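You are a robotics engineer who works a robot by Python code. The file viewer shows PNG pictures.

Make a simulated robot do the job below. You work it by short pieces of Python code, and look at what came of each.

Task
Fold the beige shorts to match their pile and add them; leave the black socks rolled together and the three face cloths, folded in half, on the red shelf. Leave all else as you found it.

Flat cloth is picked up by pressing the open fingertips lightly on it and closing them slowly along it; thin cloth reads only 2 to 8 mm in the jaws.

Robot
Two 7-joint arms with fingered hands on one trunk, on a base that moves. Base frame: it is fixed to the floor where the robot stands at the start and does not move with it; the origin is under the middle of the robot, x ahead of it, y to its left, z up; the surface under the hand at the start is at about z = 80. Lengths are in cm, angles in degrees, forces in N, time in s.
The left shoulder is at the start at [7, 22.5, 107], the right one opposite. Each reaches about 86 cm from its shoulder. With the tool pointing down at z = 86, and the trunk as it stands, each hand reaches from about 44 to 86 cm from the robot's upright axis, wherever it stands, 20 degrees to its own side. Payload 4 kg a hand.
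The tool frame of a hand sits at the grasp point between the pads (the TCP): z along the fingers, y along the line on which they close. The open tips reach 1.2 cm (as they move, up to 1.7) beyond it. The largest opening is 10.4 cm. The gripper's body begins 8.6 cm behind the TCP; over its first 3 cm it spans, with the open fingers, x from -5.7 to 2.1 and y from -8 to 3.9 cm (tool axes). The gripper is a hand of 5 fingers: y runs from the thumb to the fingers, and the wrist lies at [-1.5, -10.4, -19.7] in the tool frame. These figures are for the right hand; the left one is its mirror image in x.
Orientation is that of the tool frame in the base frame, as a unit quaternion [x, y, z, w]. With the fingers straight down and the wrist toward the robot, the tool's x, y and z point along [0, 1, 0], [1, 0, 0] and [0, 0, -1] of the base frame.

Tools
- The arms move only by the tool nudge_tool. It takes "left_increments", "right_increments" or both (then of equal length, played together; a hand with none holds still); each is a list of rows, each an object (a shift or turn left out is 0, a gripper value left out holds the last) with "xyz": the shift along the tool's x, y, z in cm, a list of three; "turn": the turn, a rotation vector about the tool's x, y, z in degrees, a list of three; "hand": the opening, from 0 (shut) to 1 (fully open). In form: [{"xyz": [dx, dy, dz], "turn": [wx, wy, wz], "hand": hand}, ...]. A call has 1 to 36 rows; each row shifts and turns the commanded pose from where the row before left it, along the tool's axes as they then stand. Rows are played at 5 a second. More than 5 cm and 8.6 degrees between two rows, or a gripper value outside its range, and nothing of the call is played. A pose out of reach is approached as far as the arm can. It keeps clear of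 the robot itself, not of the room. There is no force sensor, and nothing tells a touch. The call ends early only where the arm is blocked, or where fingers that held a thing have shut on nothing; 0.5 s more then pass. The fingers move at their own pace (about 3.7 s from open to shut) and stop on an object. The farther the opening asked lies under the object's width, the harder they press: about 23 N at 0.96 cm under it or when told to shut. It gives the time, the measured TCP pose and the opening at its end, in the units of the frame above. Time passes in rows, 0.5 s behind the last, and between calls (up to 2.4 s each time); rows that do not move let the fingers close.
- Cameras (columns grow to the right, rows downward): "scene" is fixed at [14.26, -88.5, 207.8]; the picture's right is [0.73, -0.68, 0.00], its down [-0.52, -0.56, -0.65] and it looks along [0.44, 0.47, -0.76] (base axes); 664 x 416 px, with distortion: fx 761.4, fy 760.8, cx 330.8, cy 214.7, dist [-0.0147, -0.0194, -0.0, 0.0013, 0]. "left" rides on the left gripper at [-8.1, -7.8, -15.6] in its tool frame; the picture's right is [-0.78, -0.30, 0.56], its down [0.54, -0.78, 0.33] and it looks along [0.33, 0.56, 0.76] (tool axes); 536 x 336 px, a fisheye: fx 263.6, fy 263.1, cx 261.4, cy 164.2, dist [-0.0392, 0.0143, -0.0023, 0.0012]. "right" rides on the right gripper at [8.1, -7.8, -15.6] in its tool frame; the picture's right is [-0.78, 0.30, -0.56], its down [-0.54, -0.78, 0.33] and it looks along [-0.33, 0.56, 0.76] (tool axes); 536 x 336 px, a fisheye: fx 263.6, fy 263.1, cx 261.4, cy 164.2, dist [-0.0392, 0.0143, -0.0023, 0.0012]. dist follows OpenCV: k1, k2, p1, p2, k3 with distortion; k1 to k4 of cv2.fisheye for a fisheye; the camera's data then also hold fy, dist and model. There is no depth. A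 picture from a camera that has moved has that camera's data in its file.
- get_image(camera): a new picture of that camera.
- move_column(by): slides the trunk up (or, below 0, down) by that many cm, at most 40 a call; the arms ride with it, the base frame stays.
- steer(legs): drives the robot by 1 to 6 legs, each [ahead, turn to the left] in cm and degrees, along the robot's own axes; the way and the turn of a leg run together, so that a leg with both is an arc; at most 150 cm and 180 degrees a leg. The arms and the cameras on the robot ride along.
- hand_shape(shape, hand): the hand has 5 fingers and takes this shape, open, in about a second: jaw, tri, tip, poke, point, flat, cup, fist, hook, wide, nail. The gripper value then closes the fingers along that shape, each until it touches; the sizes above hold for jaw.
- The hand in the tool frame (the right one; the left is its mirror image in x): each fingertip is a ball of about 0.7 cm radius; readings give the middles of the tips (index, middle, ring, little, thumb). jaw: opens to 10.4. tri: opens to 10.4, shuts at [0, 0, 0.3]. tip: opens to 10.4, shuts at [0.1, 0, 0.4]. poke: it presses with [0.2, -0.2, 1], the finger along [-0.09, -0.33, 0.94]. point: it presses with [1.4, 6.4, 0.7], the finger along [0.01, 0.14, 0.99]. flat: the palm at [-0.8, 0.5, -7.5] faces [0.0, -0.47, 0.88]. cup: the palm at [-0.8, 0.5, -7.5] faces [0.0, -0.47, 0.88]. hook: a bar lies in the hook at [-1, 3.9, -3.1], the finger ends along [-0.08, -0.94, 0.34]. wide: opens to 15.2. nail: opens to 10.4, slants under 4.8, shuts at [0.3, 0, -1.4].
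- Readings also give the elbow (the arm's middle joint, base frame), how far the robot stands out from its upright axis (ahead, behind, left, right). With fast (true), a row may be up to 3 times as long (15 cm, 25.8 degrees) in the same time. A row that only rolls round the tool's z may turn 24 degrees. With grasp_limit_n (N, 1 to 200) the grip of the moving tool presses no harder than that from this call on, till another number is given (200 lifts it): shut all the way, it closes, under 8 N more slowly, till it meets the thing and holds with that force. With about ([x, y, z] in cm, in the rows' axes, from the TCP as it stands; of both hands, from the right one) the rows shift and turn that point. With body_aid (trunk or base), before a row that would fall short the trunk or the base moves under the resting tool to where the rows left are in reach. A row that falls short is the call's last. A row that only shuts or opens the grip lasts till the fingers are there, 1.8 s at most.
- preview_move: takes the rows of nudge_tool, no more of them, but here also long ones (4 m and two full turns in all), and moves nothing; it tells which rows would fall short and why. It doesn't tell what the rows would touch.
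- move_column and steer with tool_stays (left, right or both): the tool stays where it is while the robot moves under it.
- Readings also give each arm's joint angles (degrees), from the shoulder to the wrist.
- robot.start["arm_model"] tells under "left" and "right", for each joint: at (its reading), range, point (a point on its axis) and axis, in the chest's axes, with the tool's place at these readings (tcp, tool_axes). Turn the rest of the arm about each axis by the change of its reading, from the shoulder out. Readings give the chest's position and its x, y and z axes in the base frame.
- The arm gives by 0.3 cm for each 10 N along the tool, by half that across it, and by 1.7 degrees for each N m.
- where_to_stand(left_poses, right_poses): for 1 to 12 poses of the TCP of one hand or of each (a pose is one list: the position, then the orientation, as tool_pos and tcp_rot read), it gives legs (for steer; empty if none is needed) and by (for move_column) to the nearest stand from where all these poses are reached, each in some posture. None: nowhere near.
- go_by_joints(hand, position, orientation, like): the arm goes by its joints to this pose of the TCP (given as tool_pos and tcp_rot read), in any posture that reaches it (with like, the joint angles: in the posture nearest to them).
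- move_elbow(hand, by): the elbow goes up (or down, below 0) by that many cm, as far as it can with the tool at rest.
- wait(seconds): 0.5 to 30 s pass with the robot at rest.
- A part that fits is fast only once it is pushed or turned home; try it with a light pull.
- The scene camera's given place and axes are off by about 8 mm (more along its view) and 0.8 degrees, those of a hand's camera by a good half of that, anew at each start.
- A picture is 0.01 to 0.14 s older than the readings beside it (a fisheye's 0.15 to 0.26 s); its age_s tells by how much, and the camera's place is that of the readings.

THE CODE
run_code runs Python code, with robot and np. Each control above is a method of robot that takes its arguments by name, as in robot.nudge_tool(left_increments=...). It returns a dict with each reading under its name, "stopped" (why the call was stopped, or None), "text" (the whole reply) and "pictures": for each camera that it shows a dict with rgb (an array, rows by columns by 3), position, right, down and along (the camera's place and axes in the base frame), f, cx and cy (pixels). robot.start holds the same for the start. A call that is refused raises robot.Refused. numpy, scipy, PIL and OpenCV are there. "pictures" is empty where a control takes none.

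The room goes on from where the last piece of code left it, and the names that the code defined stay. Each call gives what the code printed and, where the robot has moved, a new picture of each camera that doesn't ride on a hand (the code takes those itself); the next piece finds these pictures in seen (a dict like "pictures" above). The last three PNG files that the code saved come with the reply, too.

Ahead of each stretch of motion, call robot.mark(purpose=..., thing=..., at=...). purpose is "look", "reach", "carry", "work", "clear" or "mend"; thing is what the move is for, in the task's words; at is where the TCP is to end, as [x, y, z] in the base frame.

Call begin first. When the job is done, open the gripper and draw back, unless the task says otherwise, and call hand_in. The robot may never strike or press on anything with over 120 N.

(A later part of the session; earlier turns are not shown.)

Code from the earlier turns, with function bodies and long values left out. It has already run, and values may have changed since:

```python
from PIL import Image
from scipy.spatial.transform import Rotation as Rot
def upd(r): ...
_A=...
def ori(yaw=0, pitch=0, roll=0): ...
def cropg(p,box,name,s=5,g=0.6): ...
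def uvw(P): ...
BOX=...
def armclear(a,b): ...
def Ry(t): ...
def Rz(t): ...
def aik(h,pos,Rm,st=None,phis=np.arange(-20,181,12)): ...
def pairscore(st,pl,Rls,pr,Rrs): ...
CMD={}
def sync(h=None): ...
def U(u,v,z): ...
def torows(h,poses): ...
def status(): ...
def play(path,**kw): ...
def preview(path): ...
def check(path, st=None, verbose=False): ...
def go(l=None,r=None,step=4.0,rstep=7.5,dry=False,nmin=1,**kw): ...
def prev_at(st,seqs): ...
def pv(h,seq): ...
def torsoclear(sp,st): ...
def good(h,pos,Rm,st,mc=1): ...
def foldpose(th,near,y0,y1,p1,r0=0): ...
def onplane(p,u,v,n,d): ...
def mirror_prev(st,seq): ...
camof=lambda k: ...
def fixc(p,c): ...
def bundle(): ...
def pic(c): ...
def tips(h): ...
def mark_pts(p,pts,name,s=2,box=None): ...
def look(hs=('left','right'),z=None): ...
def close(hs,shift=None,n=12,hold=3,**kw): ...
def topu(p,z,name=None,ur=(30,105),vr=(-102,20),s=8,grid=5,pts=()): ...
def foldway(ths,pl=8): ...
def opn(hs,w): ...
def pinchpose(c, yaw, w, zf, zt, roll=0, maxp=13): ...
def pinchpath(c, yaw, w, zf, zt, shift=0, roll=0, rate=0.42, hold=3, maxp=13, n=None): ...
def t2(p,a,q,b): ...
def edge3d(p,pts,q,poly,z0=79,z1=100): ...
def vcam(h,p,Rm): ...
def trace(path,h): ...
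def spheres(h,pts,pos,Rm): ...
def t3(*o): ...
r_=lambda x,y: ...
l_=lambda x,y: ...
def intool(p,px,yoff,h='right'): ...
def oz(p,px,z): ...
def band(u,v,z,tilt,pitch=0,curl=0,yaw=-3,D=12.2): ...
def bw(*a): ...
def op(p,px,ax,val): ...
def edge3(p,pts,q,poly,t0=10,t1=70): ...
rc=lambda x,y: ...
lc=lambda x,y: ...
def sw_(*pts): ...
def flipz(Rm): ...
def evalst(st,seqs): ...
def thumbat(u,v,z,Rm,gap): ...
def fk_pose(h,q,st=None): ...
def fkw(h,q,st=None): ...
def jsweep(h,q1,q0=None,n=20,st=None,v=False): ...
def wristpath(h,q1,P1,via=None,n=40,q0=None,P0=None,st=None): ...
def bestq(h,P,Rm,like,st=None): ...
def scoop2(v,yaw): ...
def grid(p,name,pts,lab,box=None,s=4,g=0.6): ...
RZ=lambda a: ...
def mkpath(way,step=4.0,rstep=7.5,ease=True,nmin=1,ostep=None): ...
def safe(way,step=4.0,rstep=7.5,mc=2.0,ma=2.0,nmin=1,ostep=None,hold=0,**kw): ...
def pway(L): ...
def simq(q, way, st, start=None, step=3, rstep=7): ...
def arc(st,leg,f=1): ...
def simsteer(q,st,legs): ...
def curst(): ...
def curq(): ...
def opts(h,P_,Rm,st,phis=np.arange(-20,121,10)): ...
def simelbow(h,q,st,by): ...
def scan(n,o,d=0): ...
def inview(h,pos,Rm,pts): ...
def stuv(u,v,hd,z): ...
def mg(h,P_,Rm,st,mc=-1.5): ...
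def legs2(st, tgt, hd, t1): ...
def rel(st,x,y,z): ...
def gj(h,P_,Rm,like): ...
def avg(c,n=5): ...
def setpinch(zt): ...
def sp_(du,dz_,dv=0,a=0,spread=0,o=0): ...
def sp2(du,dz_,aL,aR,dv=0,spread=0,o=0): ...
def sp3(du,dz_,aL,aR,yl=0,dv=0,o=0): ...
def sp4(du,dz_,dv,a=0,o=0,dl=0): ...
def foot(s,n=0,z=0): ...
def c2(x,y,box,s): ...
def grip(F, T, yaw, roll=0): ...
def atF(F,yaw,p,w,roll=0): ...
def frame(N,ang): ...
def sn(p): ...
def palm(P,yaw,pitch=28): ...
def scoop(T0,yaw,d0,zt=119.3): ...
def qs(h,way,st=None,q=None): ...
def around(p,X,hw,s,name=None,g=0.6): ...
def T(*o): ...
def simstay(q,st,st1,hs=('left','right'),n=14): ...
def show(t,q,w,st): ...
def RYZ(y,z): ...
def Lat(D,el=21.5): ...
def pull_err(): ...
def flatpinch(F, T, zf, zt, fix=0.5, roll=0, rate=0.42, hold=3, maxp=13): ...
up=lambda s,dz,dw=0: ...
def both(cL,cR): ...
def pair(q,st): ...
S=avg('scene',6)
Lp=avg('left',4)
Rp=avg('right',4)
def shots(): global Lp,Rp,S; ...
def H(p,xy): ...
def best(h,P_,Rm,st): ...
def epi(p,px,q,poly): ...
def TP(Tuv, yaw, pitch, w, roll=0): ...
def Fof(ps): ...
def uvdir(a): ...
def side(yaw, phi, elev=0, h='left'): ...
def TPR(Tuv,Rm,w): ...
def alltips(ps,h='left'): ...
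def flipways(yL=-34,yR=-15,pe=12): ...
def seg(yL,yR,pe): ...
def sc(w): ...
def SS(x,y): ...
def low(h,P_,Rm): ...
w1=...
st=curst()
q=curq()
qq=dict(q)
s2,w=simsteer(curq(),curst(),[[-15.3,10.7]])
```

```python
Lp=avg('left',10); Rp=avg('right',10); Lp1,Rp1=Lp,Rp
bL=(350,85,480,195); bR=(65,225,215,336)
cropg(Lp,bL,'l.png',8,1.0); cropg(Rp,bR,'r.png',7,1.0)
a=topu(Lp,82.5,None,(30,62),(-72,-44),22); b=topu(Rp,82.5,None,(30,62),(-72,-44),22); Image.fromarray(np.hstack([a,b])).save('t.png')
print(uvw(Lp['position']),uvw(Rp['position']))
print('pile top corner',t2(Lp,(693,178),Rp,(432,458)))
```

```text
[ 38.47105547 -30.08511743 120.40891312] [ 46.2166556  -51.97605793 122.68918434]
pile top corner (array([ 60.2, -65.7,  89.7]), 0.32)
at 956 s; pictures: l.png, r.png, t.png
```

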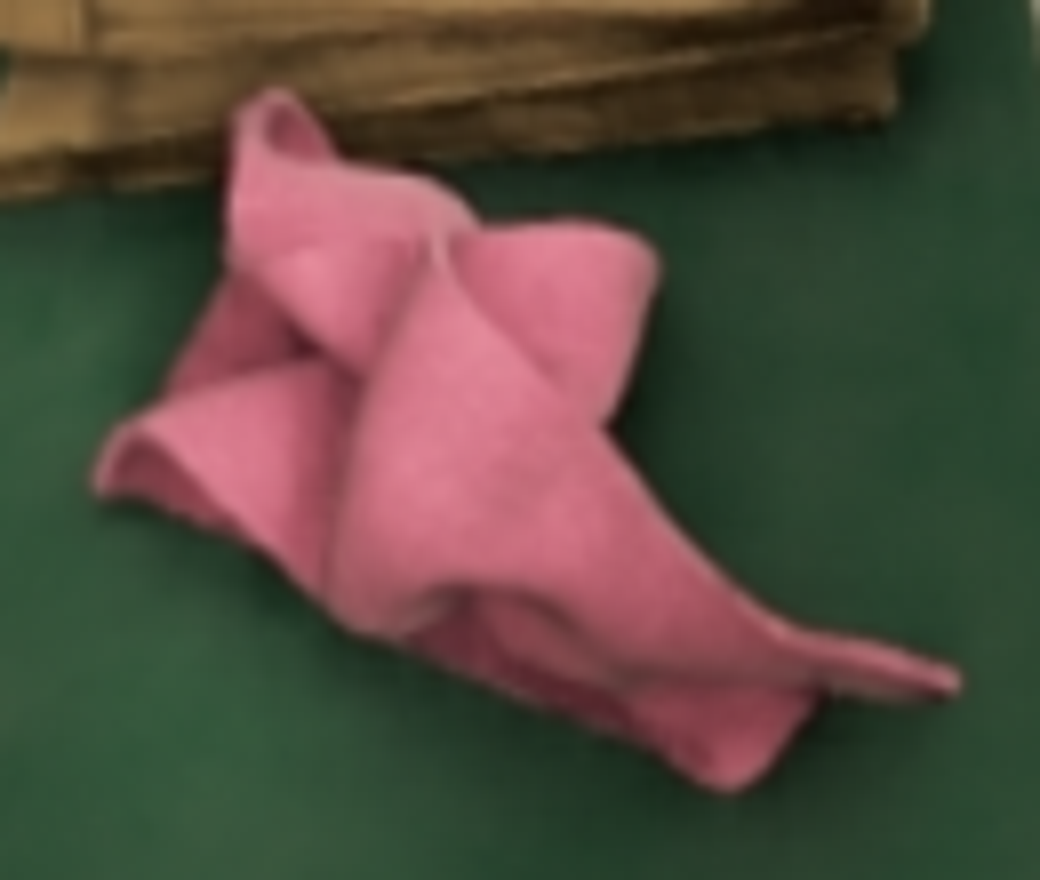

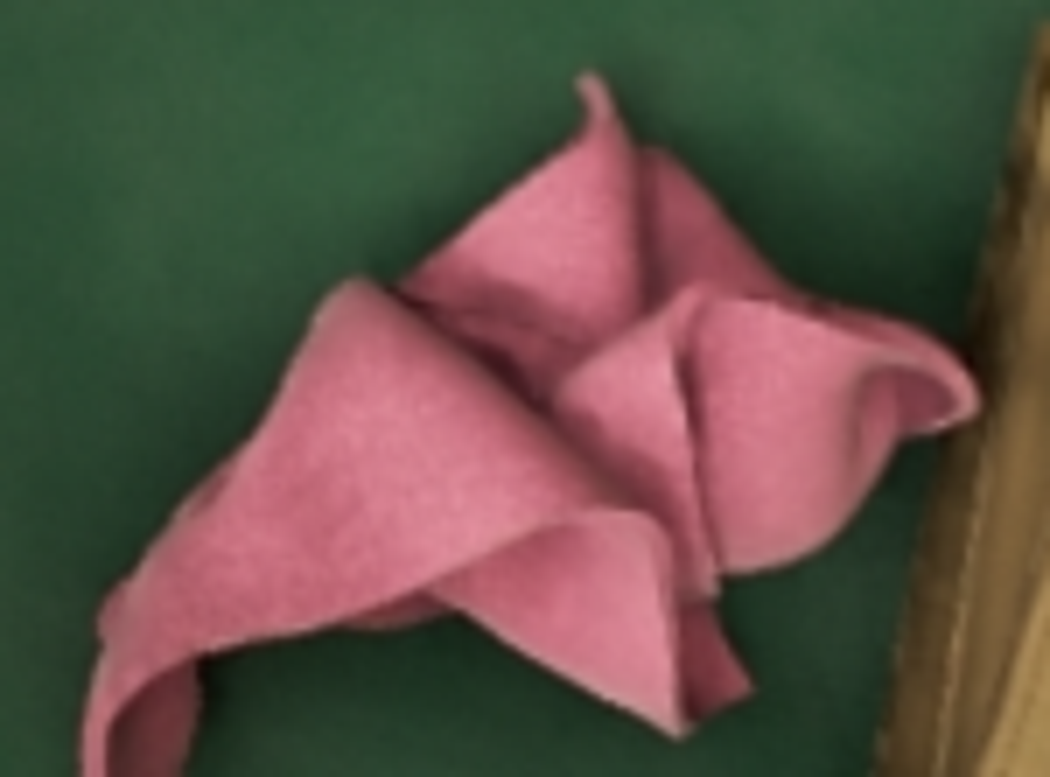

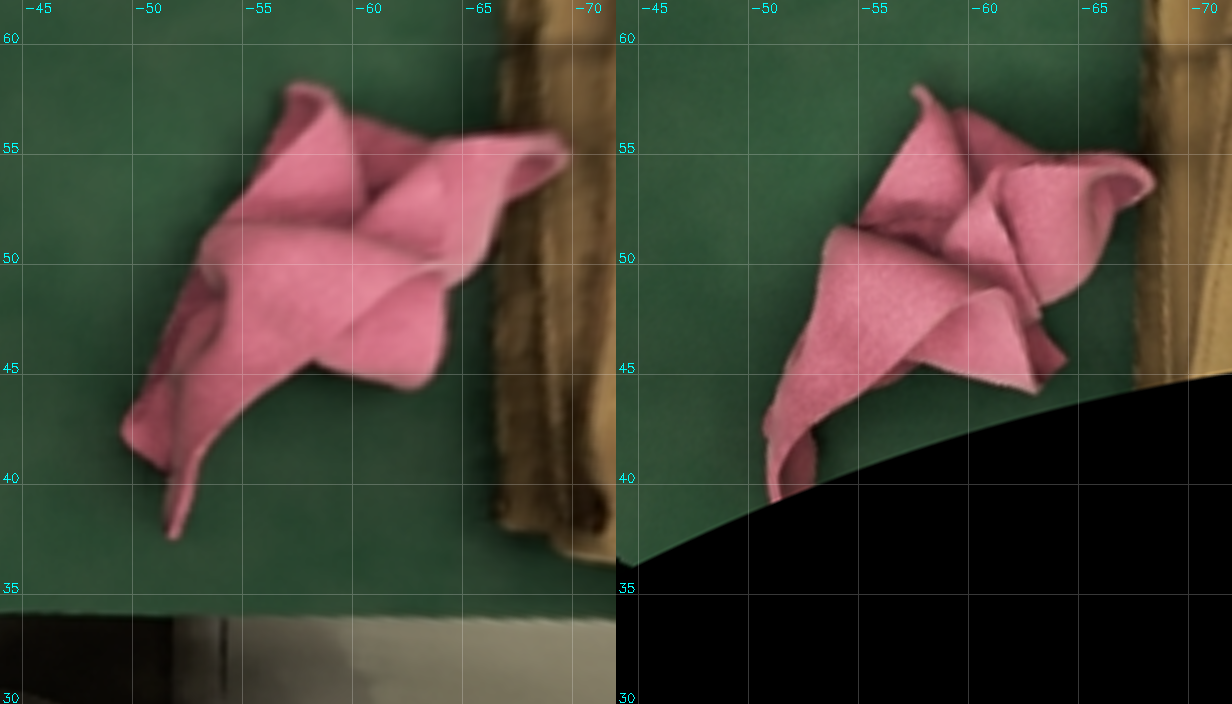

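```python
for n,a,b in [('P4?',(100,490),(588,75)),('apex',(437,230),(660,520)),('P2?',(655,255),(680,738)),('loop',(275,92),(975,400)),('edge41',(790,630),(190,660)),('leftfold',(345,620),(350,282))]:
    print(n,T((Lp,a,bL,8),(Rp,b,bR,7)))
for z in (82,83,84,85): print(z,op(Lp,c2(960,682,bL,8),2,z))
st=curst(); q=curq()
for y,z in [((0.1,-1,0.15),(0.5,-0.05,-0.85)),((0.2,-1,0.2),(0.35,-0.15,-0.9)),((0.1,-1,0.25),(0.2,-0.25,-0.95))]:
    Rm=RYZ(y,z); way={'left':[(U(44,-42,99),ori(-70,12),4),(U(38,-51,91),Rm,4),(U(39,-52,83.5),Rm,4)],'right':[(U(55,-65,108),ori(-12,8),4),(U(55,-70,108),ori(-14,8),4),(U(55,-70,108),ori(-14,8),4)]}
    q1,w=simq(q,way,st); show(z,q1,w,st); print(pair(q1,st))
    q1,w=simq(q,{'left':way['left']},st); print('  R still',w['arms'])
```

```text
P4? (array([ 58.4, -57.8,  81.6]), [0.04, 0.04])
apex (array([ 48.7, -60.8,  86.4]), [0.1, 0.1])
P2? (array([ 44.2, -63.1,  82.4]), [0.16, 0.16])
loop (array([ 53.6, -67.3,  84.8]), [0.26, 0.26])
edge41 (array([ 41.8, -52.9,  82.3]), [0.63, 0.63])
leftfold (array([ 51.6, -54. ,  81.5]), [0.04, 0.04])
82 [ 37.5 -52.1  82. ]
83 [ 37.5 -51.5  83. ]
84 [ 37.5 -50.9  84. ]
85 [ 37.5 -50.4  85. ]
(0.5, -0.05, -0.85) {'l': ([70, -22, -109, 87, 18, -66, 48], [44, -14, 107]), 'r': ([38, 63, -3, 103, 59, -87, 15], [18, -71, 107])} {'left': (1.5, 'pink', 13), 'left_lim': (1, 10), 'right': (7.5, 'sideshelf', 9), 'right_lim': (23, 0), 'arms': (6.0, 8)}
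(np.float64(11.5), np.int64(9), np.int64(0), array([ 29., -40., 100.]), array([ 13., -46., 115.]), np.float64(5.0), np.float64(7.0))
  R still (5.5, 8)
(0.35, -0.15, -0.9) {'l': ([79, -20, -115, 89, 20, -56, 68], [45, -13, 111]), 'r': ([38, 63, -3, 103, 59, -87, 15], [18, -71, 107])} {'left': (1.8, 'pink', 13), 'left_lim': (3, 11), 'right': (7.5, 'sideshelf', 9), 'right_lim': (23, 0), 'arms': (6.5, 8)}
(np.float64(13.5), np.int64(14), np.int64(1), array([ 24., -43.,  94.]), array([ 14., -52., 113.]), np.float64(2.8), np.float64(7.0))
  R still (6.0, 8)
(0.2, -0.25, -0.95) {'l': ([75, -13, -110, 90, 22, -42, 60], [47, -9, 109]), 'r': ([38, 63, -3, 103, 59, -87, 15], [18, -71, 107])} {'left': (1.8, 'pink', 13), 'left_lim': (10, 11), 'right': (7.5, 'sideshelf', 9), 'right_lim': (23, 0), 'arms': (8.2, 8)}
(np.float64(14.9), np.int64(14), np.int64(1), array([ 26., -41.,  96.]), array([ 14., -52., 113.]), np.float64(2.8), np.float64(7.0))
  R still (7.6, 9)
at 956 s; pictures: none, as the robot has not moved
```

```python
BOX['pile']=([35.5,-99,80],[62,-67.5,89.7]); pinkbox=BOX.pop('pink')
st=curst(); q=curq()
for name,P_,Rm in [('P2 a',U(45,-61.8,83.3),ori(0,35,0)),('P2 b',U(45,-61.8,83.3),ori(-12,35,0)),('P2 c',U(45,-61.8,83.3),ori(-5,35,15)),('P2 d',U(45,-61.8,83.3),ori(-5,35,-15)),('P1 a',U(39.3,-52,82.7),ori(-70,15)),('P1 b',U(39.3,-52,82.7),ori(-55,15)),('P1 c',U(39.3,-52,82.7),ori(-85,10))]:
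    way={'right':[(P_+[0,0,12],ori(-20,12),3.5),(P_+[0,0,5],Rm,3.5),(P_,Rm,3.5)]}
    q1,w=simq(q,way,st); show(name,q1,w,st)
print(inview('right',U(43,-58,95),ori(-15,10),[U(37.5,-52,82.3),U(44.2,-63,82.4),U(48.7,-60.8,86.4)]))
```

```text
P2 a {'l': ([102, 21, -88, 117, 58, -62, 64], [50, 9, 124]), 'r': ([-40, 47, 18, 117, 68, -9, -21], [-5, -63, 100])} {'left': (14.1, 'red', 0), 'left_lim': (27, 0), 'right': (-0.4, 'pile', 12), 'right_lim': (8, 5), 'arms': (15.3, 0)}
P2 b {'l': ([102, 21, -88, 117, 58, -62, 64], [50, 9, 124]), 'r': ([-34, 31, 20, 123, 31, -21, 5], [-6, -55, 93])} {'left': (14.1, 'red', 0), 'left_lim': (27, 0), 'right': (1.1, 'pile', 11), 'right_lim': (7, 6), 'arms': (15.3, 0)}
P2 c {'l': ([102, 21, -88, 117, 58, -62, 64], [50, 9, 124]), 'r': ([-31, 35, 26, 110, 98, -31, -47], [-4, -58, 94])} {'left': (14.1, 'red', 0), 'left_lim': (27, 0), 'right': (-2.4, 'pile', 13), 'right_lim': (8, 5), 'arms': (15.3, 0)}
P2 d {'l': ([102, 21, -88, 117, 58, -62, 64], [50, 9, 124]), 'r': ([-33, 27, 17, 125, 10, -23, 10], [-5, -53, 92])} {'left': (14.1, 'red', 0), 'left_lim': (27, 0), 'right': (2.7, 'pile', 12), 'right_lim': (6, 7), 'arms': (15.3, 0)}
P1 a {'l': ([102, 21, -88, 117, 58, -62, 64], [50, 9, 124]), 'r': ([87, 43, -134, 136, 36, -111, 163], [33, -65, 115])} {'left': (14.1, 'red', 0), 'left_lim': (27, 0), 'right': (3.2, 'sideshelf', 14), 'right_lim': (1, 5), 'arms': (9.7, 14), 'right_un': (5.6, 9)}
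P1 b {'l': ([102, 21, -88, 117, 58, -62, 64], [50, 9, 124]), 'r': ([-1, 50, -41, 140, -18, -107, 90], [9, -64, 95])} {'left': (14.1, 'red', 0), 'left_lim': (27, 0), 'right': (5.5, 'table', 15), 'right_lim': (1, 5), 'arms': (10.4, 5), 'right_un': (5.6, 9)}
P1 c {'l': ([102, 21, -88, 117, 58, -62, 64], [50, 9, 124]), 'r': ([85, 45, -125, 131, 50, -111, 167], [32, -66, 115])} {'left': (14.1, 'red', 0), 'left_lim': (27, 0), 'right': (2.3, 'sideshelf', 15), 'right_lim': (1, 5), 'arms': (8.2, 15), 'right_un': (5.5, 9)}
[[260, 565], [463, 499], [473, 398]]
at 956 s; pictures: none, as the robot has not moved
```

```python
s1=(*st[:3],st[3]+7)
way={'right':[(U(47,-60,103),ori(-12,12),3.5),(U(41.5,-59.5,93),ori(-12,16),3.5)],'left':[(U(51,-35,108),ori(-55,14),4),(U(49,-36,101),ori(-55,18),4)]}
q1,w=simq(q,way,s1); show('a',q1,w,s1)
q2,w=simq(q1,{'right':[(U(41.5,-61.5,86),ori(-10,35,-12),3.5),(U(45,-61.8,83.3),ori(-10,35,-12),3.5)]},s1); show('b',q2,w,s1)
robot.mark(purpose='reach',thing='pink face cloth',at=U(41.5,-59.5,93).round(1).tolist())
upd(robot.move_column(by=7)); sync()
safe(way,step=3,rstep=6,mc=2,hold=1)
Lp=avg('left',10); Rp=avg('right',10)
bL=(300,60,480,220); bR=(90,150,300,336)
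cropg(Lp,bL,'l.png',6,1.0); cropg(Rp,bR,'r.png',5,1.0)
```

```text
a {'l': ([84, 16, -100, 120, 25, -63, 79], [51, 6, 121]), 'r': ([-33, 38, 24, 135, 34, -54, 15], [-4, -59, 102])} {'left': (14.2, 'torso', 9), 'left_lim': (24, 8), 'right': (2.8, 'sideshelf', 1), 'right_lim': (8, 6), 'arms': (14.1, 5)}
b {'l': ([84, 16, -100, 120, 25, -63, 79], [51, 6, 121]), 'r': ([-30, 18, 14, 114, 11, -15, 2], [-4, -49, 97])} {'left': (14.2, 'torso', 0), 'left_lim': (24, 0), 'right': (2.5, 'pile', 5), 'right_lim': (10, 0), 'arms': (15.2, 0)}
(10, {'left': (14.1, 'red', 1), 'right': (2.8, 'sideshelf', 1), 'arms': (14.1, 5)}, {'left': [51.0, 4.0, 121.0], 'right': [-7.0, -59.0, 102.0]})
left [ 46.99 -38.51 101.04] err [-0.03  0.05  0.04] 0.2 w 3.98 elbow [51.1, 3.8, 120.8] q [84.0, 16.0, -100.0, 120.0, 25.0, -63.0, 79.0]
right [ 38.26 -61.66  93.06] err [-0.02 -0.04  0.06] 0.2 w 3.47 elbow [-7.3, -58.1, 101.7] q [-33.0, 36.0, 25.0, 136.0, 34.0, -54.0, 13.0]
base [6.86, -17.32, -11.8] chest [6.92, -17.53, 124.68] t 960.0
at 960 s; pictures: scene, l.png, r.png
```

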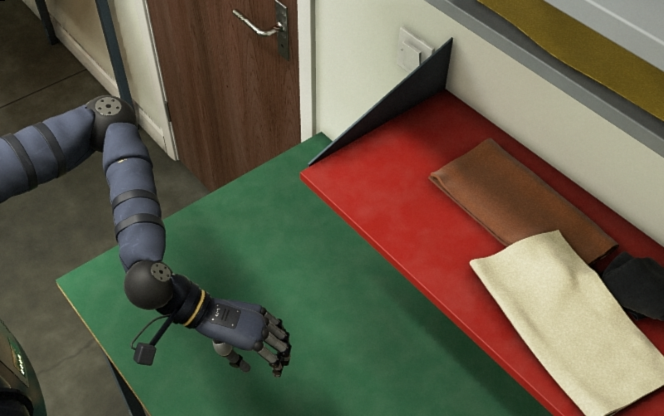

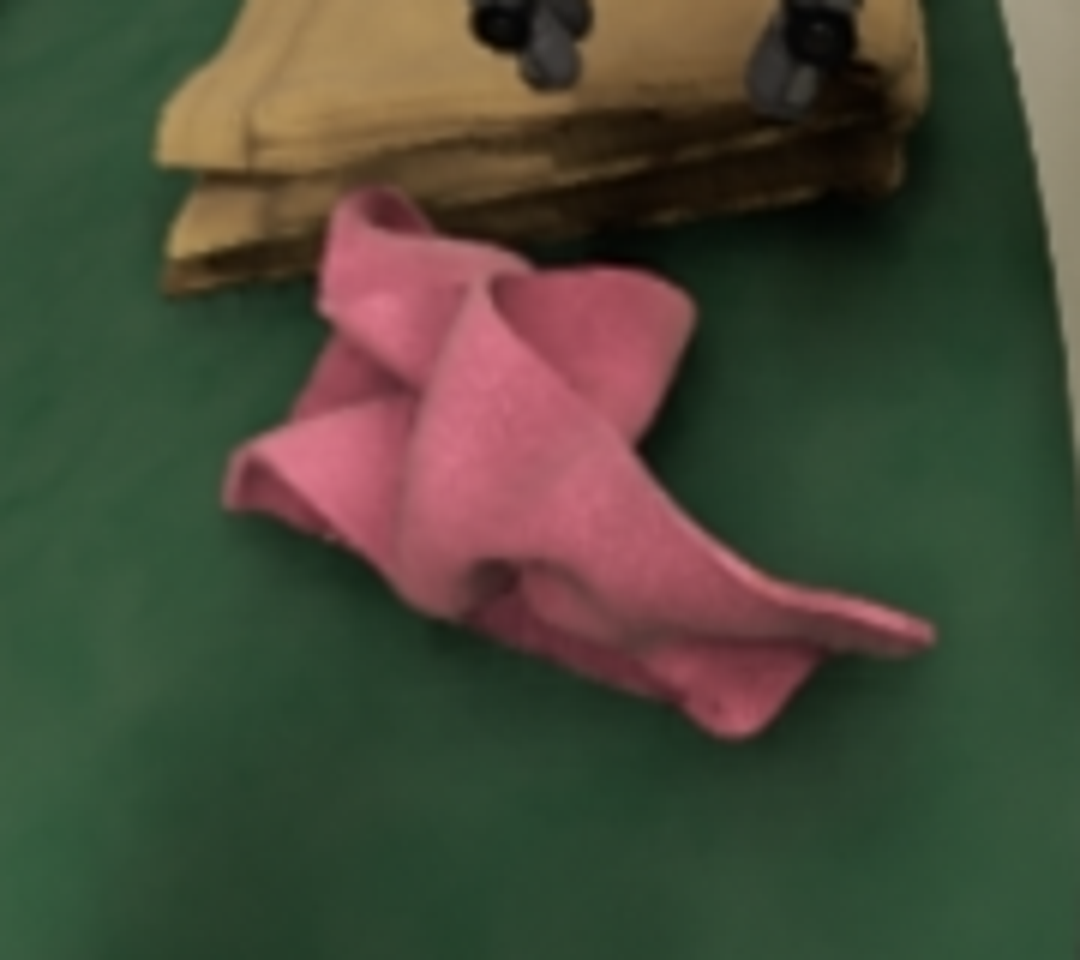

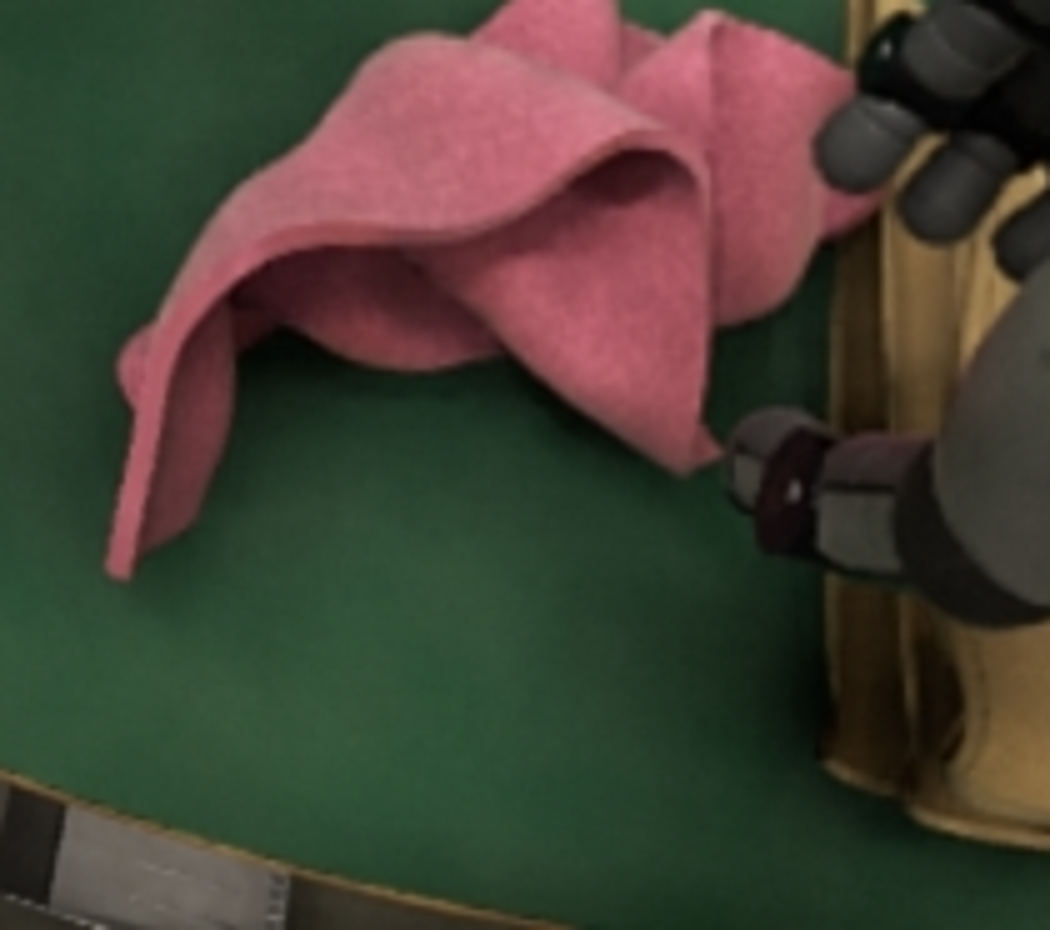

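```python
print('tip',T((Lp,(935,632),bL,6),(Rp,(120,578),bR,5)))
def cp(xy,b,s): return c2(*xy,b,s)
polyTop=[cp(p,bR,5) for p in [(120,578),(135,470),(160,360),(200,290),(260,245),(350,232),(460,232)]]
for px in [(890,610),(840,595),(780,585),(720,545)]: print('top',px,epi(Lp,cp(px,bL,6),Rp,polyTop)[:2])
for px in [(140,552),(195,520),(225,450),(235,380)]: print('low',px,op(Rp,cp(px,bR,5),2,80.3),op(Rp,cp(px,bR,5),2,81.3))
st=curst(); q=curq()
for y,z in [((-0.2,-0.9,0.35),(0.6,-0.3,-0.75)),((0,-0.92,0.35),(0.55,-0.25,-0.8)),((0.2,-0.9,0.35),(0.62,-0.1,-0.75)),((0.35,-0.85,0.35),(0.6,0,-0.75))]:
    Rm=RYZ(y,z); P_=U(39.3,-52,83.2)
    way={'right':[(U(39,-55,91),(Rot.from_matrix(CMD['right'][1])*Rot.from_rotvec((Rot.from_matrix(CMD['right'][1]).inv()*Rot.from_matrix(Rm)).as_rotvec()*0.55)).as_matrix(),3.5),(P_-Rm[:,2]*5,Rm,3.5),(P_,Rm,3.5)]}
    q1,w=simq(q,way,st); show((y,z),q1,w,st); print(alltips((P_,Rm,3.5),'right'),alltips((P_,Rm,0),'right'))
```

```text
tip (array([ 37.5, -51.8,  82.4]), [0.02, 0.02])
top (890, 610) (array([ 38.5, -51.5,  83.7]), 0.01)
top (840, 595) (array([ 39.6, -51.4,  84.6]), 0.01)
top (780, 585) (array([ 40.9, -51.2,  85.2]), 0.0)
top (720, 545) (array([ 42.1, -51.5,  86.2]), 0.0)
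low (140, 552) [ 38.8 -52.2  80.3] [ 38.5 -52.1  81.3]
low (195, 520) [ 39.9 -53.1  80.3] [ 39.5 -53.   81.3]
low (225, 450) [ 41.6 -53.4  80.3] [ 41.2 -53.2  81.3]
low (235, 380) [ 43.2 -53.2  80.3] [ 42.7 -53.   81.3]
((-0.2, -0.9, 0.35), (0.6, -0.3, -0.75)) {'l': ([84, 16, -100, 120, 25, -63, 79], [51, 7, 121]), 'r': ([-32, -20, 0, 121, -75, -49, 112], [-2, -27, 97])} {'left': (14.1, 'torso', 0), 'left_lim': (24, 0), 'right': (-5.2, 'torso', 11), 'right_lim': (1, 7), 'arms': (7.2, 10)}
[[39.7, -54.4, 83.9], [38.3, -54.5, 82.9], [36.8, -54.5, 82.2], [34.7, -54.1, 82.4]] [[39.9, -52.7, 83.5], [38.6, -52.9, 82.4], [37.0, -52.8, 81.7], [34.9, -52.5, 81.9]]
((0, -0.92, 0.35), (0.55, -0.25, -0.8)) {'l': ([84, 16, -100, 120, 25, -63, 79], [51, 7, 121]), 'r': ([-33, -21, 2, 124, -68, -44, 97], [-2, -27, 98])} {'left': (14.1, 'torso', 0), 'left_lim': (24, 0), 'right': (-5.1, 'torso', 10), 'right_lim': (1, 7), 'arms': (7.3, 9)}
[[40.1, -54.3, 84.0], [38.7, -54.6, 83.1], [37.1, -54.9, 82.6], [35.0, -54.8, 83.0]] [[40.0, -52.6, 83.4], [38.6, -53.0, 82.5], [37.0, -53.2, 82.0], [34.9, -53.1, 82.4]]
((0.2, -0.9, 0.35), (0.62, -0.1, -0.75)) {'l': ([84, 16, -100, 120, 25, -63, 79], [51, 7, 121]), 'r': ([-37, -22, 11, 126, -43, -24, 74], [-3, -26, 99])} {'left': (14.1, 'torso', 0), 'left_lim': (24, 0), 'right': (-4.8, 'torso', 10), 'right_lim': (1, 8), 'arms': (9.1, 8)}
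[[40.6, -54.1, 84.0], [39.3, -54.7, 83.1], [37.8, -55.3, 82.4], [35.8, -55.7, 82.8]] [[40.2, -52.5, 83.5], [38.9, -53.1, 82.5], [37.4, -53.7, 81.9], [35.4, -54.1, 82.2]]
((0.35, -0.85, 0.35), (0.6, 0, -0.75)) {'l': ([84, 16, -100, 120, 25, -63, 79], [51, 7, 121]), 'r': ([-36, -22, 18, 127, -6, -22, 37], [-3, -26, 99])} {'left': (14.1, 'torso', 0), 'left_lim': (24, 0), 'right': (-4.5, 'torso', 8), 'right_lim': (1, 8), 'arms': (10.3, 6)}
[[40.9, -53.8, 84.0], [39.8, -54.7, 83.1], [38.4, -55.5, 82.5], [36.4, -56.2, 82.8]] [[40.2, -52.3, 83.4], [39.1, -53.2, 82.5], [37.7, -54.0, 81.9], [35.8, -54.7, 82.3]]
at 960 s; pictures: none, as the robot has not moved
```

```python
Rm=RYZ((0.2,-0.9,0.35),(0.62,-0.1,-0.75)); P_=U(39.3,-52,83.2)
for o in opts('right',P_,Rm,st): print(o)
for leg in ([-6,0],[-5,8],[-8,6]):
    s2=arc(st,leg); print(leg,np.round(s2,1),simsteer(q,st,[leg])[1])
    q2,w=simstay(q,st,s2); show('stay',q2,w,s2)
    for e in (0,4):
        qq=dict(q2)
        if e: qq['right']=simelbow('right',q2['right'],s2,e)
        way={'right':[(U(39,-55,91),(Rot.from_matrix(CMD['right'][1])*Rot.from_rotvec((Rot.from_matrix(CMD['right'][1]).inv()*Rot.from_matrix(Rm)).as_rotvec()*0.55)).as_matrix(),3.5),(P_-Rm[:,2]*5,Rm,3.5),(P_,Rm,3.5)]}
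        q1,w=simq(qq,way,s2); show(('  ',e),q1,w,s2)
```

```text
(-20, [-38, -16, 7, 126, -49, -29, 84], 7, 4, -2, 98)
(-10, [-38, -8, 2, 126, -54, -36, 95], 15, 4, 0, 97)
(0, [-38, 1, -3, 126, -56, -43, 103], 18, 4, 3, 97)
(10, [-37, 10, -8, 126, -57, -51, 110], 18, 4, 6, 97)
(20, [-36, 18, -13, 126, -56, -59, 116], 18, 4, 10, 98)
(30, [-33, 27, -19, 126, -55, -66, 122], 18, 4, 11, 98)
(40, [-29, 34, -27, 126, -53, -74, 128], 18, 4, 11, 99)
(50, [-24, 42, -35, 126, -50, -81, 133], 18, 4, 12, 100)
(60, [-16, 48, -46, 126, -47, -88, 140], 18, 4, 12, 102)
(70, [-5, 54, -59, 126, -42, -94, 146], 18, 4, 12, 103)
(80, [9, 57, -76, 126, -38, -100, 153], 15, 4, 12, 105)
(90, [25, 58, -95, 126, -32, -105, 161], 10, 4, 12, 107)
(100, [41, 56, -112, 126, -25, -110, 169], 3, 4, 12, 108)
(110, [53, 51, -128, 126, 162, 113, -2], 2, 4, 12, 110)
[-6, 0] [  1.  -16.1 -11.8 124.7] {'left': (18.5, 'red', np.float64(0.0)), 'right': (8.6, 'pile', np.float64(0.0)), 'base': (np.float64(12.3), 'leg')}
stay {'l': ([85, 17, -100, 110, 29, -53, 73], [45, 8, 122]), 'r': ([-18, 40, 15, 127, 32, -58, 15], [-4, -60, 100])} {'left': (14.6, 'torso', 0.08), 'right': (8.6, 'pile', 0.08)}
('  ', 0) {'l': ([85, 17, -100, 110, 29, -53, 73], [45, 8, 122]), 'r': ([-25, -22, 13, 120, -41, -29, 69], [-4, -26, 96])} {'left': (18.5, 'red', 0), 'left_lim': (34, 0), 'right': (-4.7, 'torso', 9), 'right_lim': (1, 9), 'arms': (9.1, 8)}
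('  ', 4) {'l': ([85, 17, -100, 110, 29, -53, 73], [45, 8, 122]), 'r': ([-25, -22, 13, 120, -41, -29, 69], [-4, -26, 96])} {'left': (18.5, 'red', 0), 'left_lim': (34, 0), 'right': (-4.7, 'torso', 10), 'right_lim': (1, 10), 'arms': (9.1, 8)}
[-5, 8] [  1.9 -16.6  -3.8 124.7] {'left': (18.5, 'red', np.float64(0.0)), 'right': (8.6, 'pile', np.float64(0.0)), 'base': (np.float64(12.3), 'leg')}
stay {'l': ([86, 8, -100, 105, 32, -50, 70], [43, 8, 122]), 'r': ([-35, 35, 31, 132, 34, -54, 14], [-4, -59, 102])} {'left': (14.4, 'torso', 0.08), 'right': (8.6, 'pile', 0.08)}
('  ', 0) {'l': ([86, 8, -100, 105, 32, -50, 70], [43, 8, 122]), 'r': ([-31, -22, 18, 124, -43, -29, 77], [-4, -27, 97])} {'left': (17.5, 'torso', 0), 'left_lim': (31, 0), 'right': (-4.6, 'torso', 9), 'right_lim': (1, 8), 'arms': (9.1, 8)}
('  ', 4) {'l': ([86, 8, -100, 105, 32, -50, 70], [43, 8, 122]), 'r': ([-31, -22, 18, 124, -43, -29, 77], [-4, -27, 97])} {'left': (17.5, 'torso', 0), 'left_lim': (31, 0), 'right': (-4.6, 'torso', 9), 'right_lim': (1, 9), 'arms': (9.1, 8)}
[-8, 6] [ -1.  -16.1  -5.8 124.7] {'left': (18.5, 'red', np.float64(0.0)), 'right': (8.6, 'pile', np.float64(0.0)), 'base': (np.float64(12.3), 'leg')}
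stay {'l': ([86, 10, -100, 101, 34, -46, 68], [41, 8, 122]), 'r': ([-24, 38, 23, 127, 33, -57, 16], [-4, -60, 101])} {'left': (14.7, 'torso', 0.08), 'right': (8.6, 'pile', 0.08)}
('  ', 0) {'l': ([86, 10, -100, 101, 34, -46, 68], [41, 8, 122]), 'r': ([-24, -22, 17, 121, -42, -30, 72], [-4, -27, 96])} {'left': (18.4, 'torso', 0), 'left_lim': (33, 0), 'right': (-4.6, 'torso', 9), 'right_lim': (1, 9), 'arms': (9.1, 8)}
('  ', 4) {'l': ([86, 10, -100, 101, 34, -46, 68], [41, 8, 122]), 'r': ([-24, -22, 17, 121, -42, -30, 72], [-4, -27, 96])} {'left': (18.4, 'torso', 0), 'left_lim': (33, 0), 'right': (-4.6, 'torso', 10), 'right_lim': (1, 10), 'arms': (9.1, 8)}
at 960 s; pictures: none, as the robot has not moved
```

```python
import inspect
shots()
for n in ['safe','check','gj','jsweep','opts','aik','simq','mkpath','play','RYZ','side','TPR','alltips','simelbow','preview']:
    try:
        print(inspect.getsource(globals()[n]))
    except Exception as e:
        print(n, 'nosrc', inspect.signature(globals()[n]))
print(list(BOX.keys()))
status()
```

```text
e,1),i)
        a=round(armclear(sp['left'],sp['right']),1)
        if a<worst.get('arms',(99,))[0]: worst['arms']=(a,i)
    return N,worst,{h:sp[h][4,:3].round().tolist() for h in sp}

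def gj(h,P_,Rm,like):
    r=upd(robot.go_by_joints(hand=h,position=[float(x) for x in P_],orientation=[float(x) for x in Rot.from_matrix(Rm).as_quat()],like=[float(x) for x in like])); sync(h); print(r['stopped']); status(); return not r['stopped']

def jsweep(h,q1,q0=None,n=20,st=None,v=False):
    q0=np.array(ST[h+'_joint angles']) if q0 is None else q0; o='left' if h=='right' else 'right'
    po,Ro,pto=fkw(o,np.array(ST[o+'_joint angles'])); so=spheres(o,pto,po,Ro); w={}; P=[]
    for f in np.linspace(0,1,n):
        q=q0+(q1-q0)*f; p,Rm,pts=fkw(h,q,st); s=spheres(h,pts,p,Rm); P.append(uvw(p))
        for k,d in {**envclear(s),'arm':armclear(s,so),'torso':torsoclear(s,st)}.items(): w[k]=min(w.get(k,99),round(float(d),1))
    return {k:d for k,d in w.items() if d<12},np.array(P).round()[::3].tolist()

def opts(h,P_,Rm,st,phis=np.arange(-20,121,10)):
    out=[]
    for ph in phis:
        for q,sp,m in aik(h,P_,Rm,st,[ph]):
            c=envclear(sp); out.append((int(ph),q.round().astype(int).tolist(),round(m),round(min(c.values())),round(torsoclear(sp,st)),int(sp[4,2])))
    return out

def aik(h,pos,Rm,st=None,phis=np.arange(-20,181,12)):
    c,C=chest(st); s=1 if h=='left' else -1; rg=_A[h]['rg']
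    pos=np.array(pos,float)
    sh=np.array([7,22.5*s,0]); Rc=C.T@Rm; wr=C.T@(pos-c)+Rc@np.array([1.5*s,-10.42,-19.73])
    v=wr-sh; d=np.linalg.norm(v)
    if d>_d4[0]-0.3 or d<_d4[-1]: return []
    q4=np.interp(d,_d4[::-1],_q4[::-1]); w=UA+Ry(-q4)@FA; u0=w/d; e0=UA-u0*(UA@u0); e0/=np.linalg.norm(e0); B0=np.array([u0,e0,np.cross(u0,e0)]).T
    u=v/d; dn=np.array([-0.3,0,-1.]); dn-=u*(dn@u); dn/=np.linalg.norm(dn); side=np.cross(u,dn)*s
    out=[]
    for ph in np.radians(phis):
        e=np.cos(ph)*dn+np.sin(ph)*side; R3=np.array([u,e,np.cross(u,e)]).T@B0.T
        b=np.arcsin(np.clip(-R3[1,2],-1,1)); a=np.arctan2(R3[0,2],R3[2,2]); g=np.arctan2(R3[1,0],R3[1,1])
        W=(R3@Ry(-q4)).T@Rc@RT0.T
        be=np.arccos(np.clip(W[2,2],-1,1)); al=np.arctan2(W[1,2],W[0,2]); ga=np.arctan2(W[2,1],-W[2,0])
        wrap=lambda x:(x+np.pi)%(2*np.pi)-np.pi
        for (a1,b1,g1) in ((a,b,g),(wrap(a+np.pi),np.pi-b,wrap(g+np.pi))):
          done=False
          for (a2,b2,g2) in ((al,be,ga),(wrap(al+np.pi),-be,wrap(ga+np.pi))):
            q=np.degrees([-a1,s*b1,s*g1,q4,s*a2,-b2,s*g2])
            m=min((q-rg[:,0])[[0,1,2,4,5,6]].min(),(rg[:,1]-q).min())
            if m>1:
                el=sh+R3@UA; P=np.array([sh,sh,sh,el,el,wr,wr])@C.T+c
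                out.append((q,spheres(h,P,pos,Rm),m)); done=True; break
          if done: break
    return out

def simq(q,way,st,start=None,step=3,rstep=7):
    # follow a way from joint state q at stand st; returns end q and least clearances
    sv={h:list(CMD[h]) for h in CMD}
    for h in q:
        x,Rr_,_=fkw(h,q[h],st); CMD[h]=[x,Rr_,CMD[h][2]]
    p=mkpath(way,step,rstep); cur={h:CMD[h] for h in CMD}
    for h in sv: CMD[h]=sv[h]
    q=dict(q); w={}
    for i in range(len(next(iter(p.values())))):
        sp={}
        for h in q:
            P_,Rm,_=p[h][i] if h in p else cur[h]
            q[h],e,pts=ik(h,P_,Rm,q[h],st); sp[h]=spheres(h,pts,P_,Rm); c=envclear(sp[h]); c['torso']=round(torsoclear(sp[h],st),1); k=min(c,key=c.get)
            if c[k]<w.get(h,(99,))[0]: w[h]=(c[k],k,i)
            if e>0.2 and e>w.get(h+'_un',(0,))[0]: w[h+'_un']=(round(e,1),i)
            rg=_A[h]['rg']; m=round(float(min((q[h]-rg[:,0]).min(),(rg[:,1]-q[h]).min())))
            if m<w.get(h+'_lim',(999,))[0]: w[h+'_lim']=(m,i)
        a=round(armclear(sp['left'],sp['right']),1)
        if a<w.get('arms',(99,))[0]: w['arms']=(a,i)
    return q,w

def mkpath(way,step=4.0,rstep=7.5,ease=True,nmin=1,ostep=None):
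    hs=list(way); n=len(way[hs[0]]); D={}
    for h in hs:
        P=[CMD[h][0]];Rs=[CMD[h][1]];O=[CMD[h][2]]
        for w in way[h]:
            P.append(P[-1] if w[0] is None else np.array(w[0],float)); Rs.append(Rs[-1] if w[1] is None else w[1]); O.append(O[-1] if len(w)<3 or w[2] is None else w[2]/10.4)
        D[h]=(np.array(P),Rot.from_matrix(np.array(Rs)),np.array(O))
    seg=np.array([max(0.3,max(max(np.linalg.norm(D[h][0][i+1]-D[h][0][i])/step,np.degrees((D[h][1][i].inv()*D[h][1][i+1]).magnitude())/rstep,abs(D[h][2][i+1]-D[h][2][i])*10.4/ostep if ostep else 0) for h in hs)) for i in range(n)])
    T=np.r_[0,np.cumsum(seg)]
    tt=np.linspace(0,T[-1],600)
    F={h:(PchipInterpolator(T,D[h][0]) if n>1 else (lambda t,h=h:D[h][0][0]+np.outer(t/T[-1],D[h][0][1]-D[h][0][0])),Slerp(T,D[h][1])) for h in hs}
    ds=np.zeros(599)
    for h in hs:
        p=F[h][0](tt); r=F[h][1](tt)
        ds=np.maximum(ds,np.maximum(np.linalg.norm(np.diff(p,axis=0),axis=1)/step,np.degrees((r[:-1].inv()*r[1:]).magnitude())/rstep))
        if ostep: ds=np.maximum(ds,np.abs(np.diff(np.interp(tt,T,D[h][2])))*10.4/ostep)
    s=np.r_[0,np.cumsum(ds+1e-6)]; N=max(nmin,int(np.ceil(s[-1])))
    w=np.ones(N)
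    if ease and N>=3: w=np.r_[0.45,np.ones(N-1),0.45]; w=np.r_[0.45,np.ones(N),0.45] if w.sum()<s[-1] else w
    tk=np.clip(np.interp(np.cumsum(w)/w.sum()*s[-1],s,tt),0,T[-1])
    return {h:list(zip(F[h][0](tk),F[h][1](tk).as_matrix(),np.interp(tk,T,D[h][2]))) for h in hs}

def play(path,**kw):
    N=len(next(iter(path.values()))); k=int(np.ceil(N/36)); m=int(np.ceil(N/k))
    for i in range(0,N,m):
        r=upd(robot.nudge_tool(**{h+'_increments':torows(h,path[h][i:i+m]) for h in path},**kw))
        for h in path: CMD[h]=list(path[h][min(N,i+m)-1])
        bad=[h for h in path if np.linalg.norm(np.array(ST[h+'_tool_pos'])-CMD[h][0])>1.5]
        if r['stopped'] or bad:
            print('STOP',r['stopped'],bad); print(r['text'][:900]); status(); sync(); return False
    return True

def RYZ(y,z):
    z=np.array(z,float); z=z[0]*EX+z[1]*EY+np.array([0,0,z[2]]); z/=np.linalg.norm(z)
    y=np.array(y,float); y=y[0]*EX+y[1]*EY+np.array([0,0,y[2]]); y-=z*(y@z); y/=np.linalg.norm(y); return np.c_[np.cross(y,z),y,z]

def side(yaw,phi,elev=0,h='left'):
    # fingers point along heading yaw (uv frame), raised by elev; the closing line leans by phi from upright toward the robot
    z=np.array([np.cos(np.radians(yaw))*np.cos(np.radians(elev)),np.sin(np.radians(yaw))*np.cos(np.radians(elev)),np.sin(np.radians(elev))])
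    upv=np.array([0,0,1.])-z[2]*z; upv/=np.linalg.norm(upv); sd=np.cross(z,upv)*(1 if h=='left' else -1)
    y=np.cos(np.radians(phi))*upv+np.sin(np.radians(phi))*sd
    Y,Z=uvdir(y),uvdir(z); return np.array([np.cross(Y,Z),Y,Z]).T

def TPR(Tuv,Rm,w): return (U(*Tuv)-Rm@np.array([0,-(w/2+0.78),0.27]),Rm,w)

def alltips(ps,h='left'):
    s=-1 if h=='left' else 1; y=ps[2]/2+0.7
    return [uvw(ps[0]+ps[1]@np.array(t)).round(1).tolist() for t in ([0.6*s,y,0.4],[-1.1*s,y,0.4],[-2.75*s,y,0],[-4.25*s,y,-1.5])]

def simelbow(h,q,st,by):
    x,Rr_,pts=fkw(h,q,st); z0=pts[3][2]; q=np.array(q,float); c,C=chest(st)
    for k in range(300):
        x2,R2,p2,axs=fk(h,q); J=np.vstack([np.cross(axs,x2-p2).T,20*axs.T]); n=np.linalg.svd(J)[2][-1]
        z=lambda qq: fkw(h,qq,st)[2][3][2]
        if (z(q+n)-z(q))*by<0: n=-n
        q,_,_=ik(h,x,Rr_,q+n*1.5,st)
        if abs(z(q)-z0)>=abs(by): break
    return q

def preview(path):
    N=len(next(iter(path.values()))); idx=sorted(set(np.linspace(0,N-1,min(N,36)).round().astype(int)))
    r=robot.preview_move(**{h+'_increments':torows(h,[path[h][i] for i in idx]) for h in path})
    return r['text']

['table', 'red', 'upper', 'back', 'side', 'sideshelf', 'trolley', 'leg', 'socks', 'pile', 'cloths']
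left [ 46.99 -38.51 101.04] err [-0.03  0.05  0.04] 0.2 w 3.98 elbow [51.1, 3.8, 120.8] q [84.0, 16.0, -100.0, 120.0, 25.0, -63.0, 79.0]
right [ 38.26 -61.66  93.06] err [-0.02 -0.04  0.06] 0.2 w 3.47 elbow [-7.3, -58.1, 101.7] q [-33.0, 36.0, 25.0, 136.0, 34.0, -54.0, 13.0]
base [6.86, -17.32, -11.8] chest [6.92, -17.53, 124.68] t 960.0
at 960 s; pictures: none, as the robot has not moved
```

```python
from PIL import Image
Image.fromarray(S['rgb']).resize((1328,832),Image.LANCZOS).save('s.png')
Image.fromarray(Lp['rgb']).resize((1072,672),Image.LANCZOS).save('l.png')
Image.fromarray(Rp['rgb']).resize((1072,672),Image.LANCZOS).save('r.png')
```

```text
at 960 s; pictures: s.png, l.png, r.png
```

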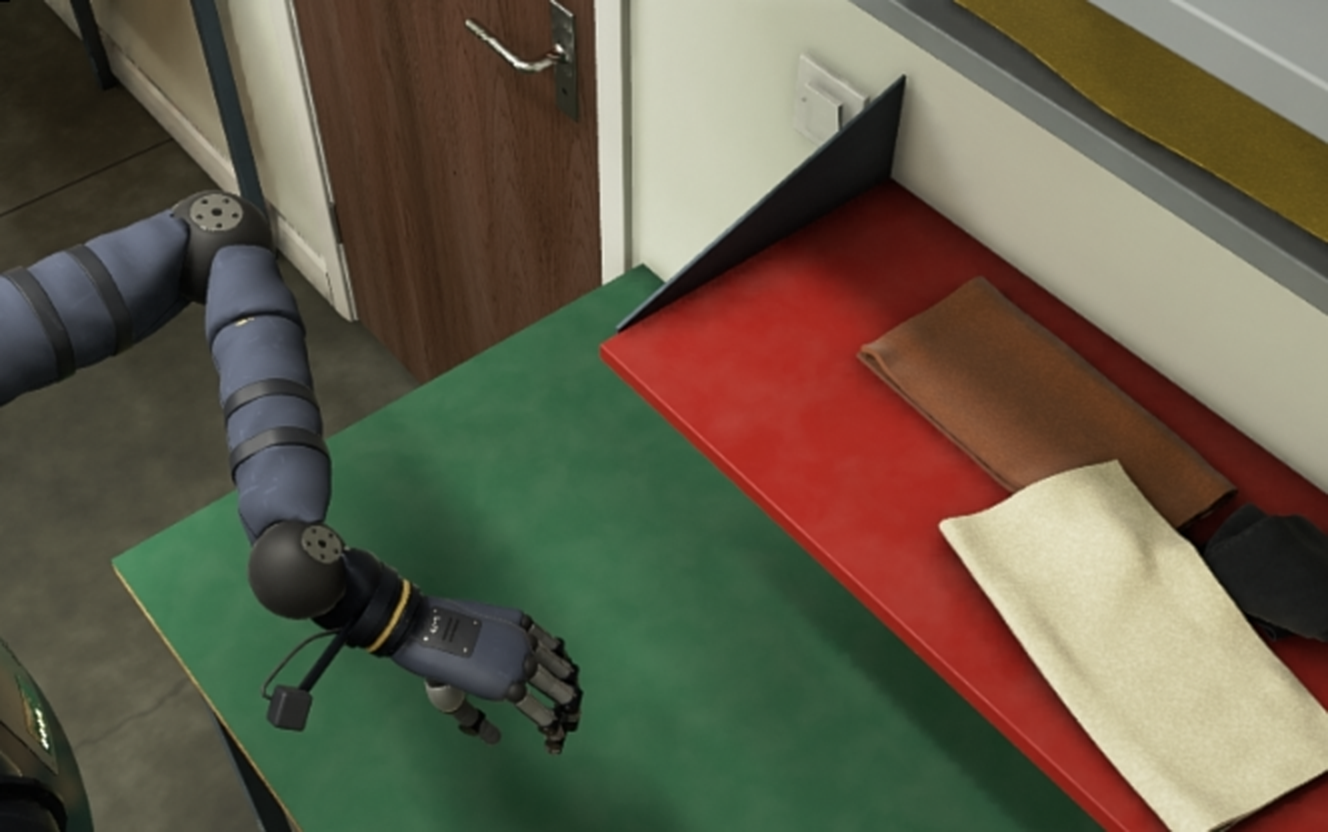

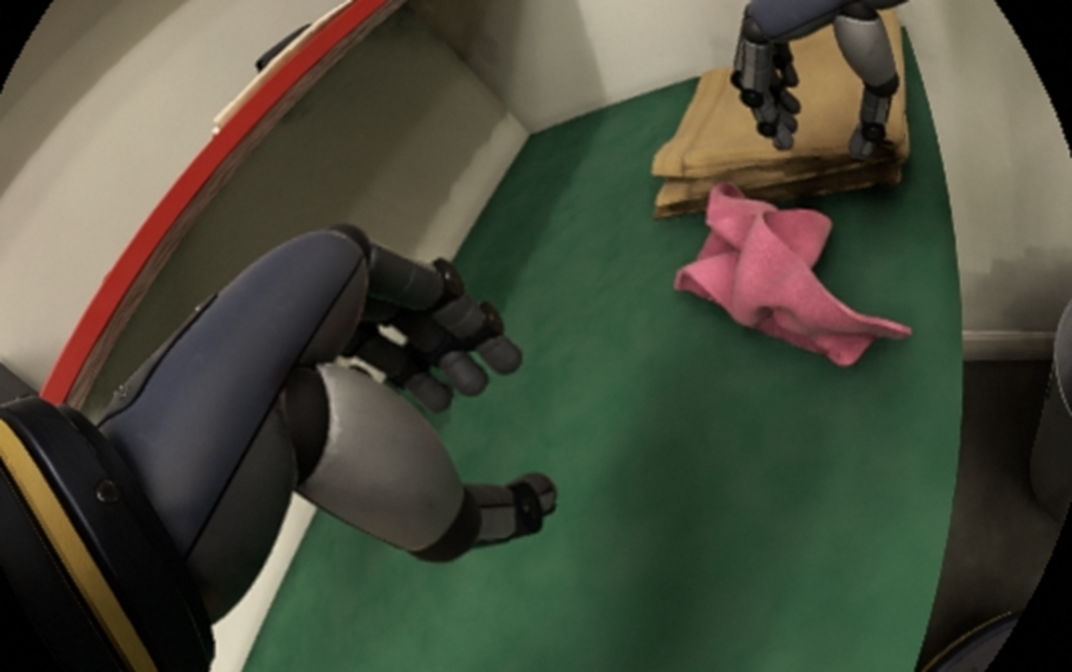

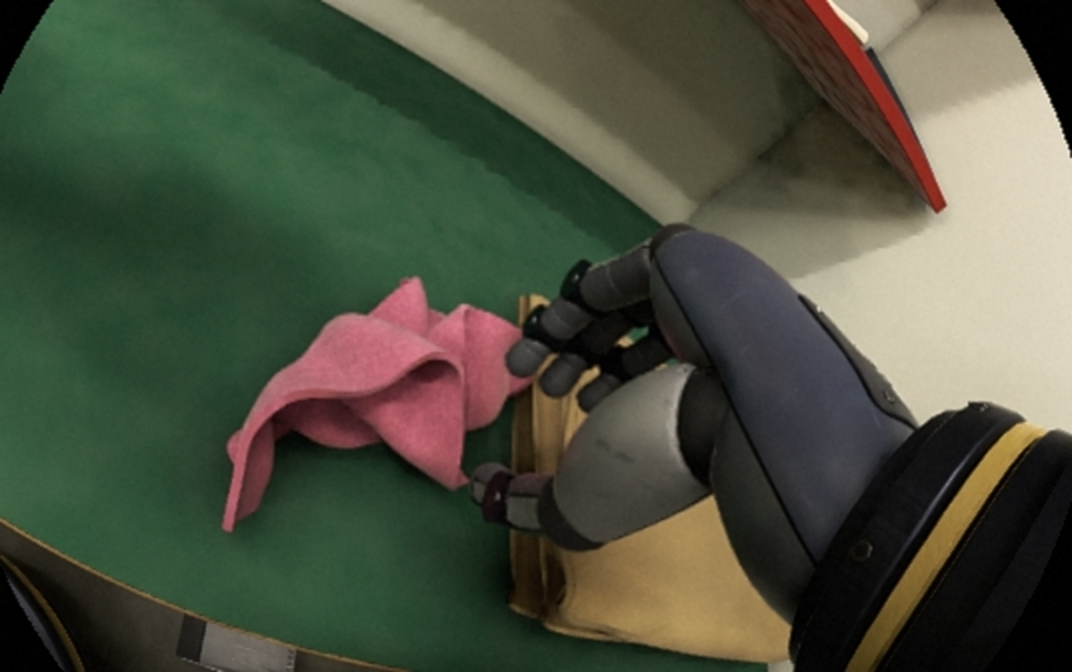

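```python
Rm=RYZ((0.2,-0.9,0.35),(0.62,-0.1,-0.75)); P1p=U(39.3,-52,83.2)
st=curst()
print(alltips((P1p,Rm,3.5),'right'))
pre=P1p-Rm[:,2]*6
for o in opts('right',pre,Rm,st): print(o)
print(_A['right']['rg'])
```

```text
[[40.6, -54.1, 84.0], [39.3, -54.7, 83.1], [37.8, -55.3, 82.4], [35.8, -55.7, 82.8]]
(-20, [-47, -16, 5, 137, -46, -31, 81], 7, 9, -5, 101)
(-10, [-47, -7, 1, 137, -52, -38, 93], 7, 9, -1, 101)
(0, [-47, 2, -4, 137, -55, -46, 101], 7, 9, 2, 100)
(10, [-46, 11, -8, 137, -57, -54, 108], 7, 9, 6, 100)
(20, [-45, 20, -13, 137, -57, -62, 114], 7, 9, 7, 101)
(30, [-42, 29, -18, 137, -56, -70, 120], 7, 9, 7, 101)
(40, [-38, 37, -25, 137, -55, -77, 126], 7, 9, 7, 102)
(50, [-32, 45, -33, 137, -53, -85, 131], 7, 9, 7, 103)
(60, [-24, 52, -43, 137, -50, -93, 137], 7, 9, 7, 104)
(70, [-12, 58, -58, 137, -46, -100, 144], 7, 7, 7, 105)
(80, [5, 62, -76, 137, -42, -106, 151], 7, 6, 7, 107)
(90, [24, 62, -97, 137, -36, -112, 159], 3, 5, 7, 108)
[[ -66.  170.]
 [ -23.  147.]
 [-147.  147.]
 [   2.  144.]
 [-164.  164.]
 [-115.  115.]
 [-172.  172.]]
at 960 s; pictures: none, as the robot has not moved
```

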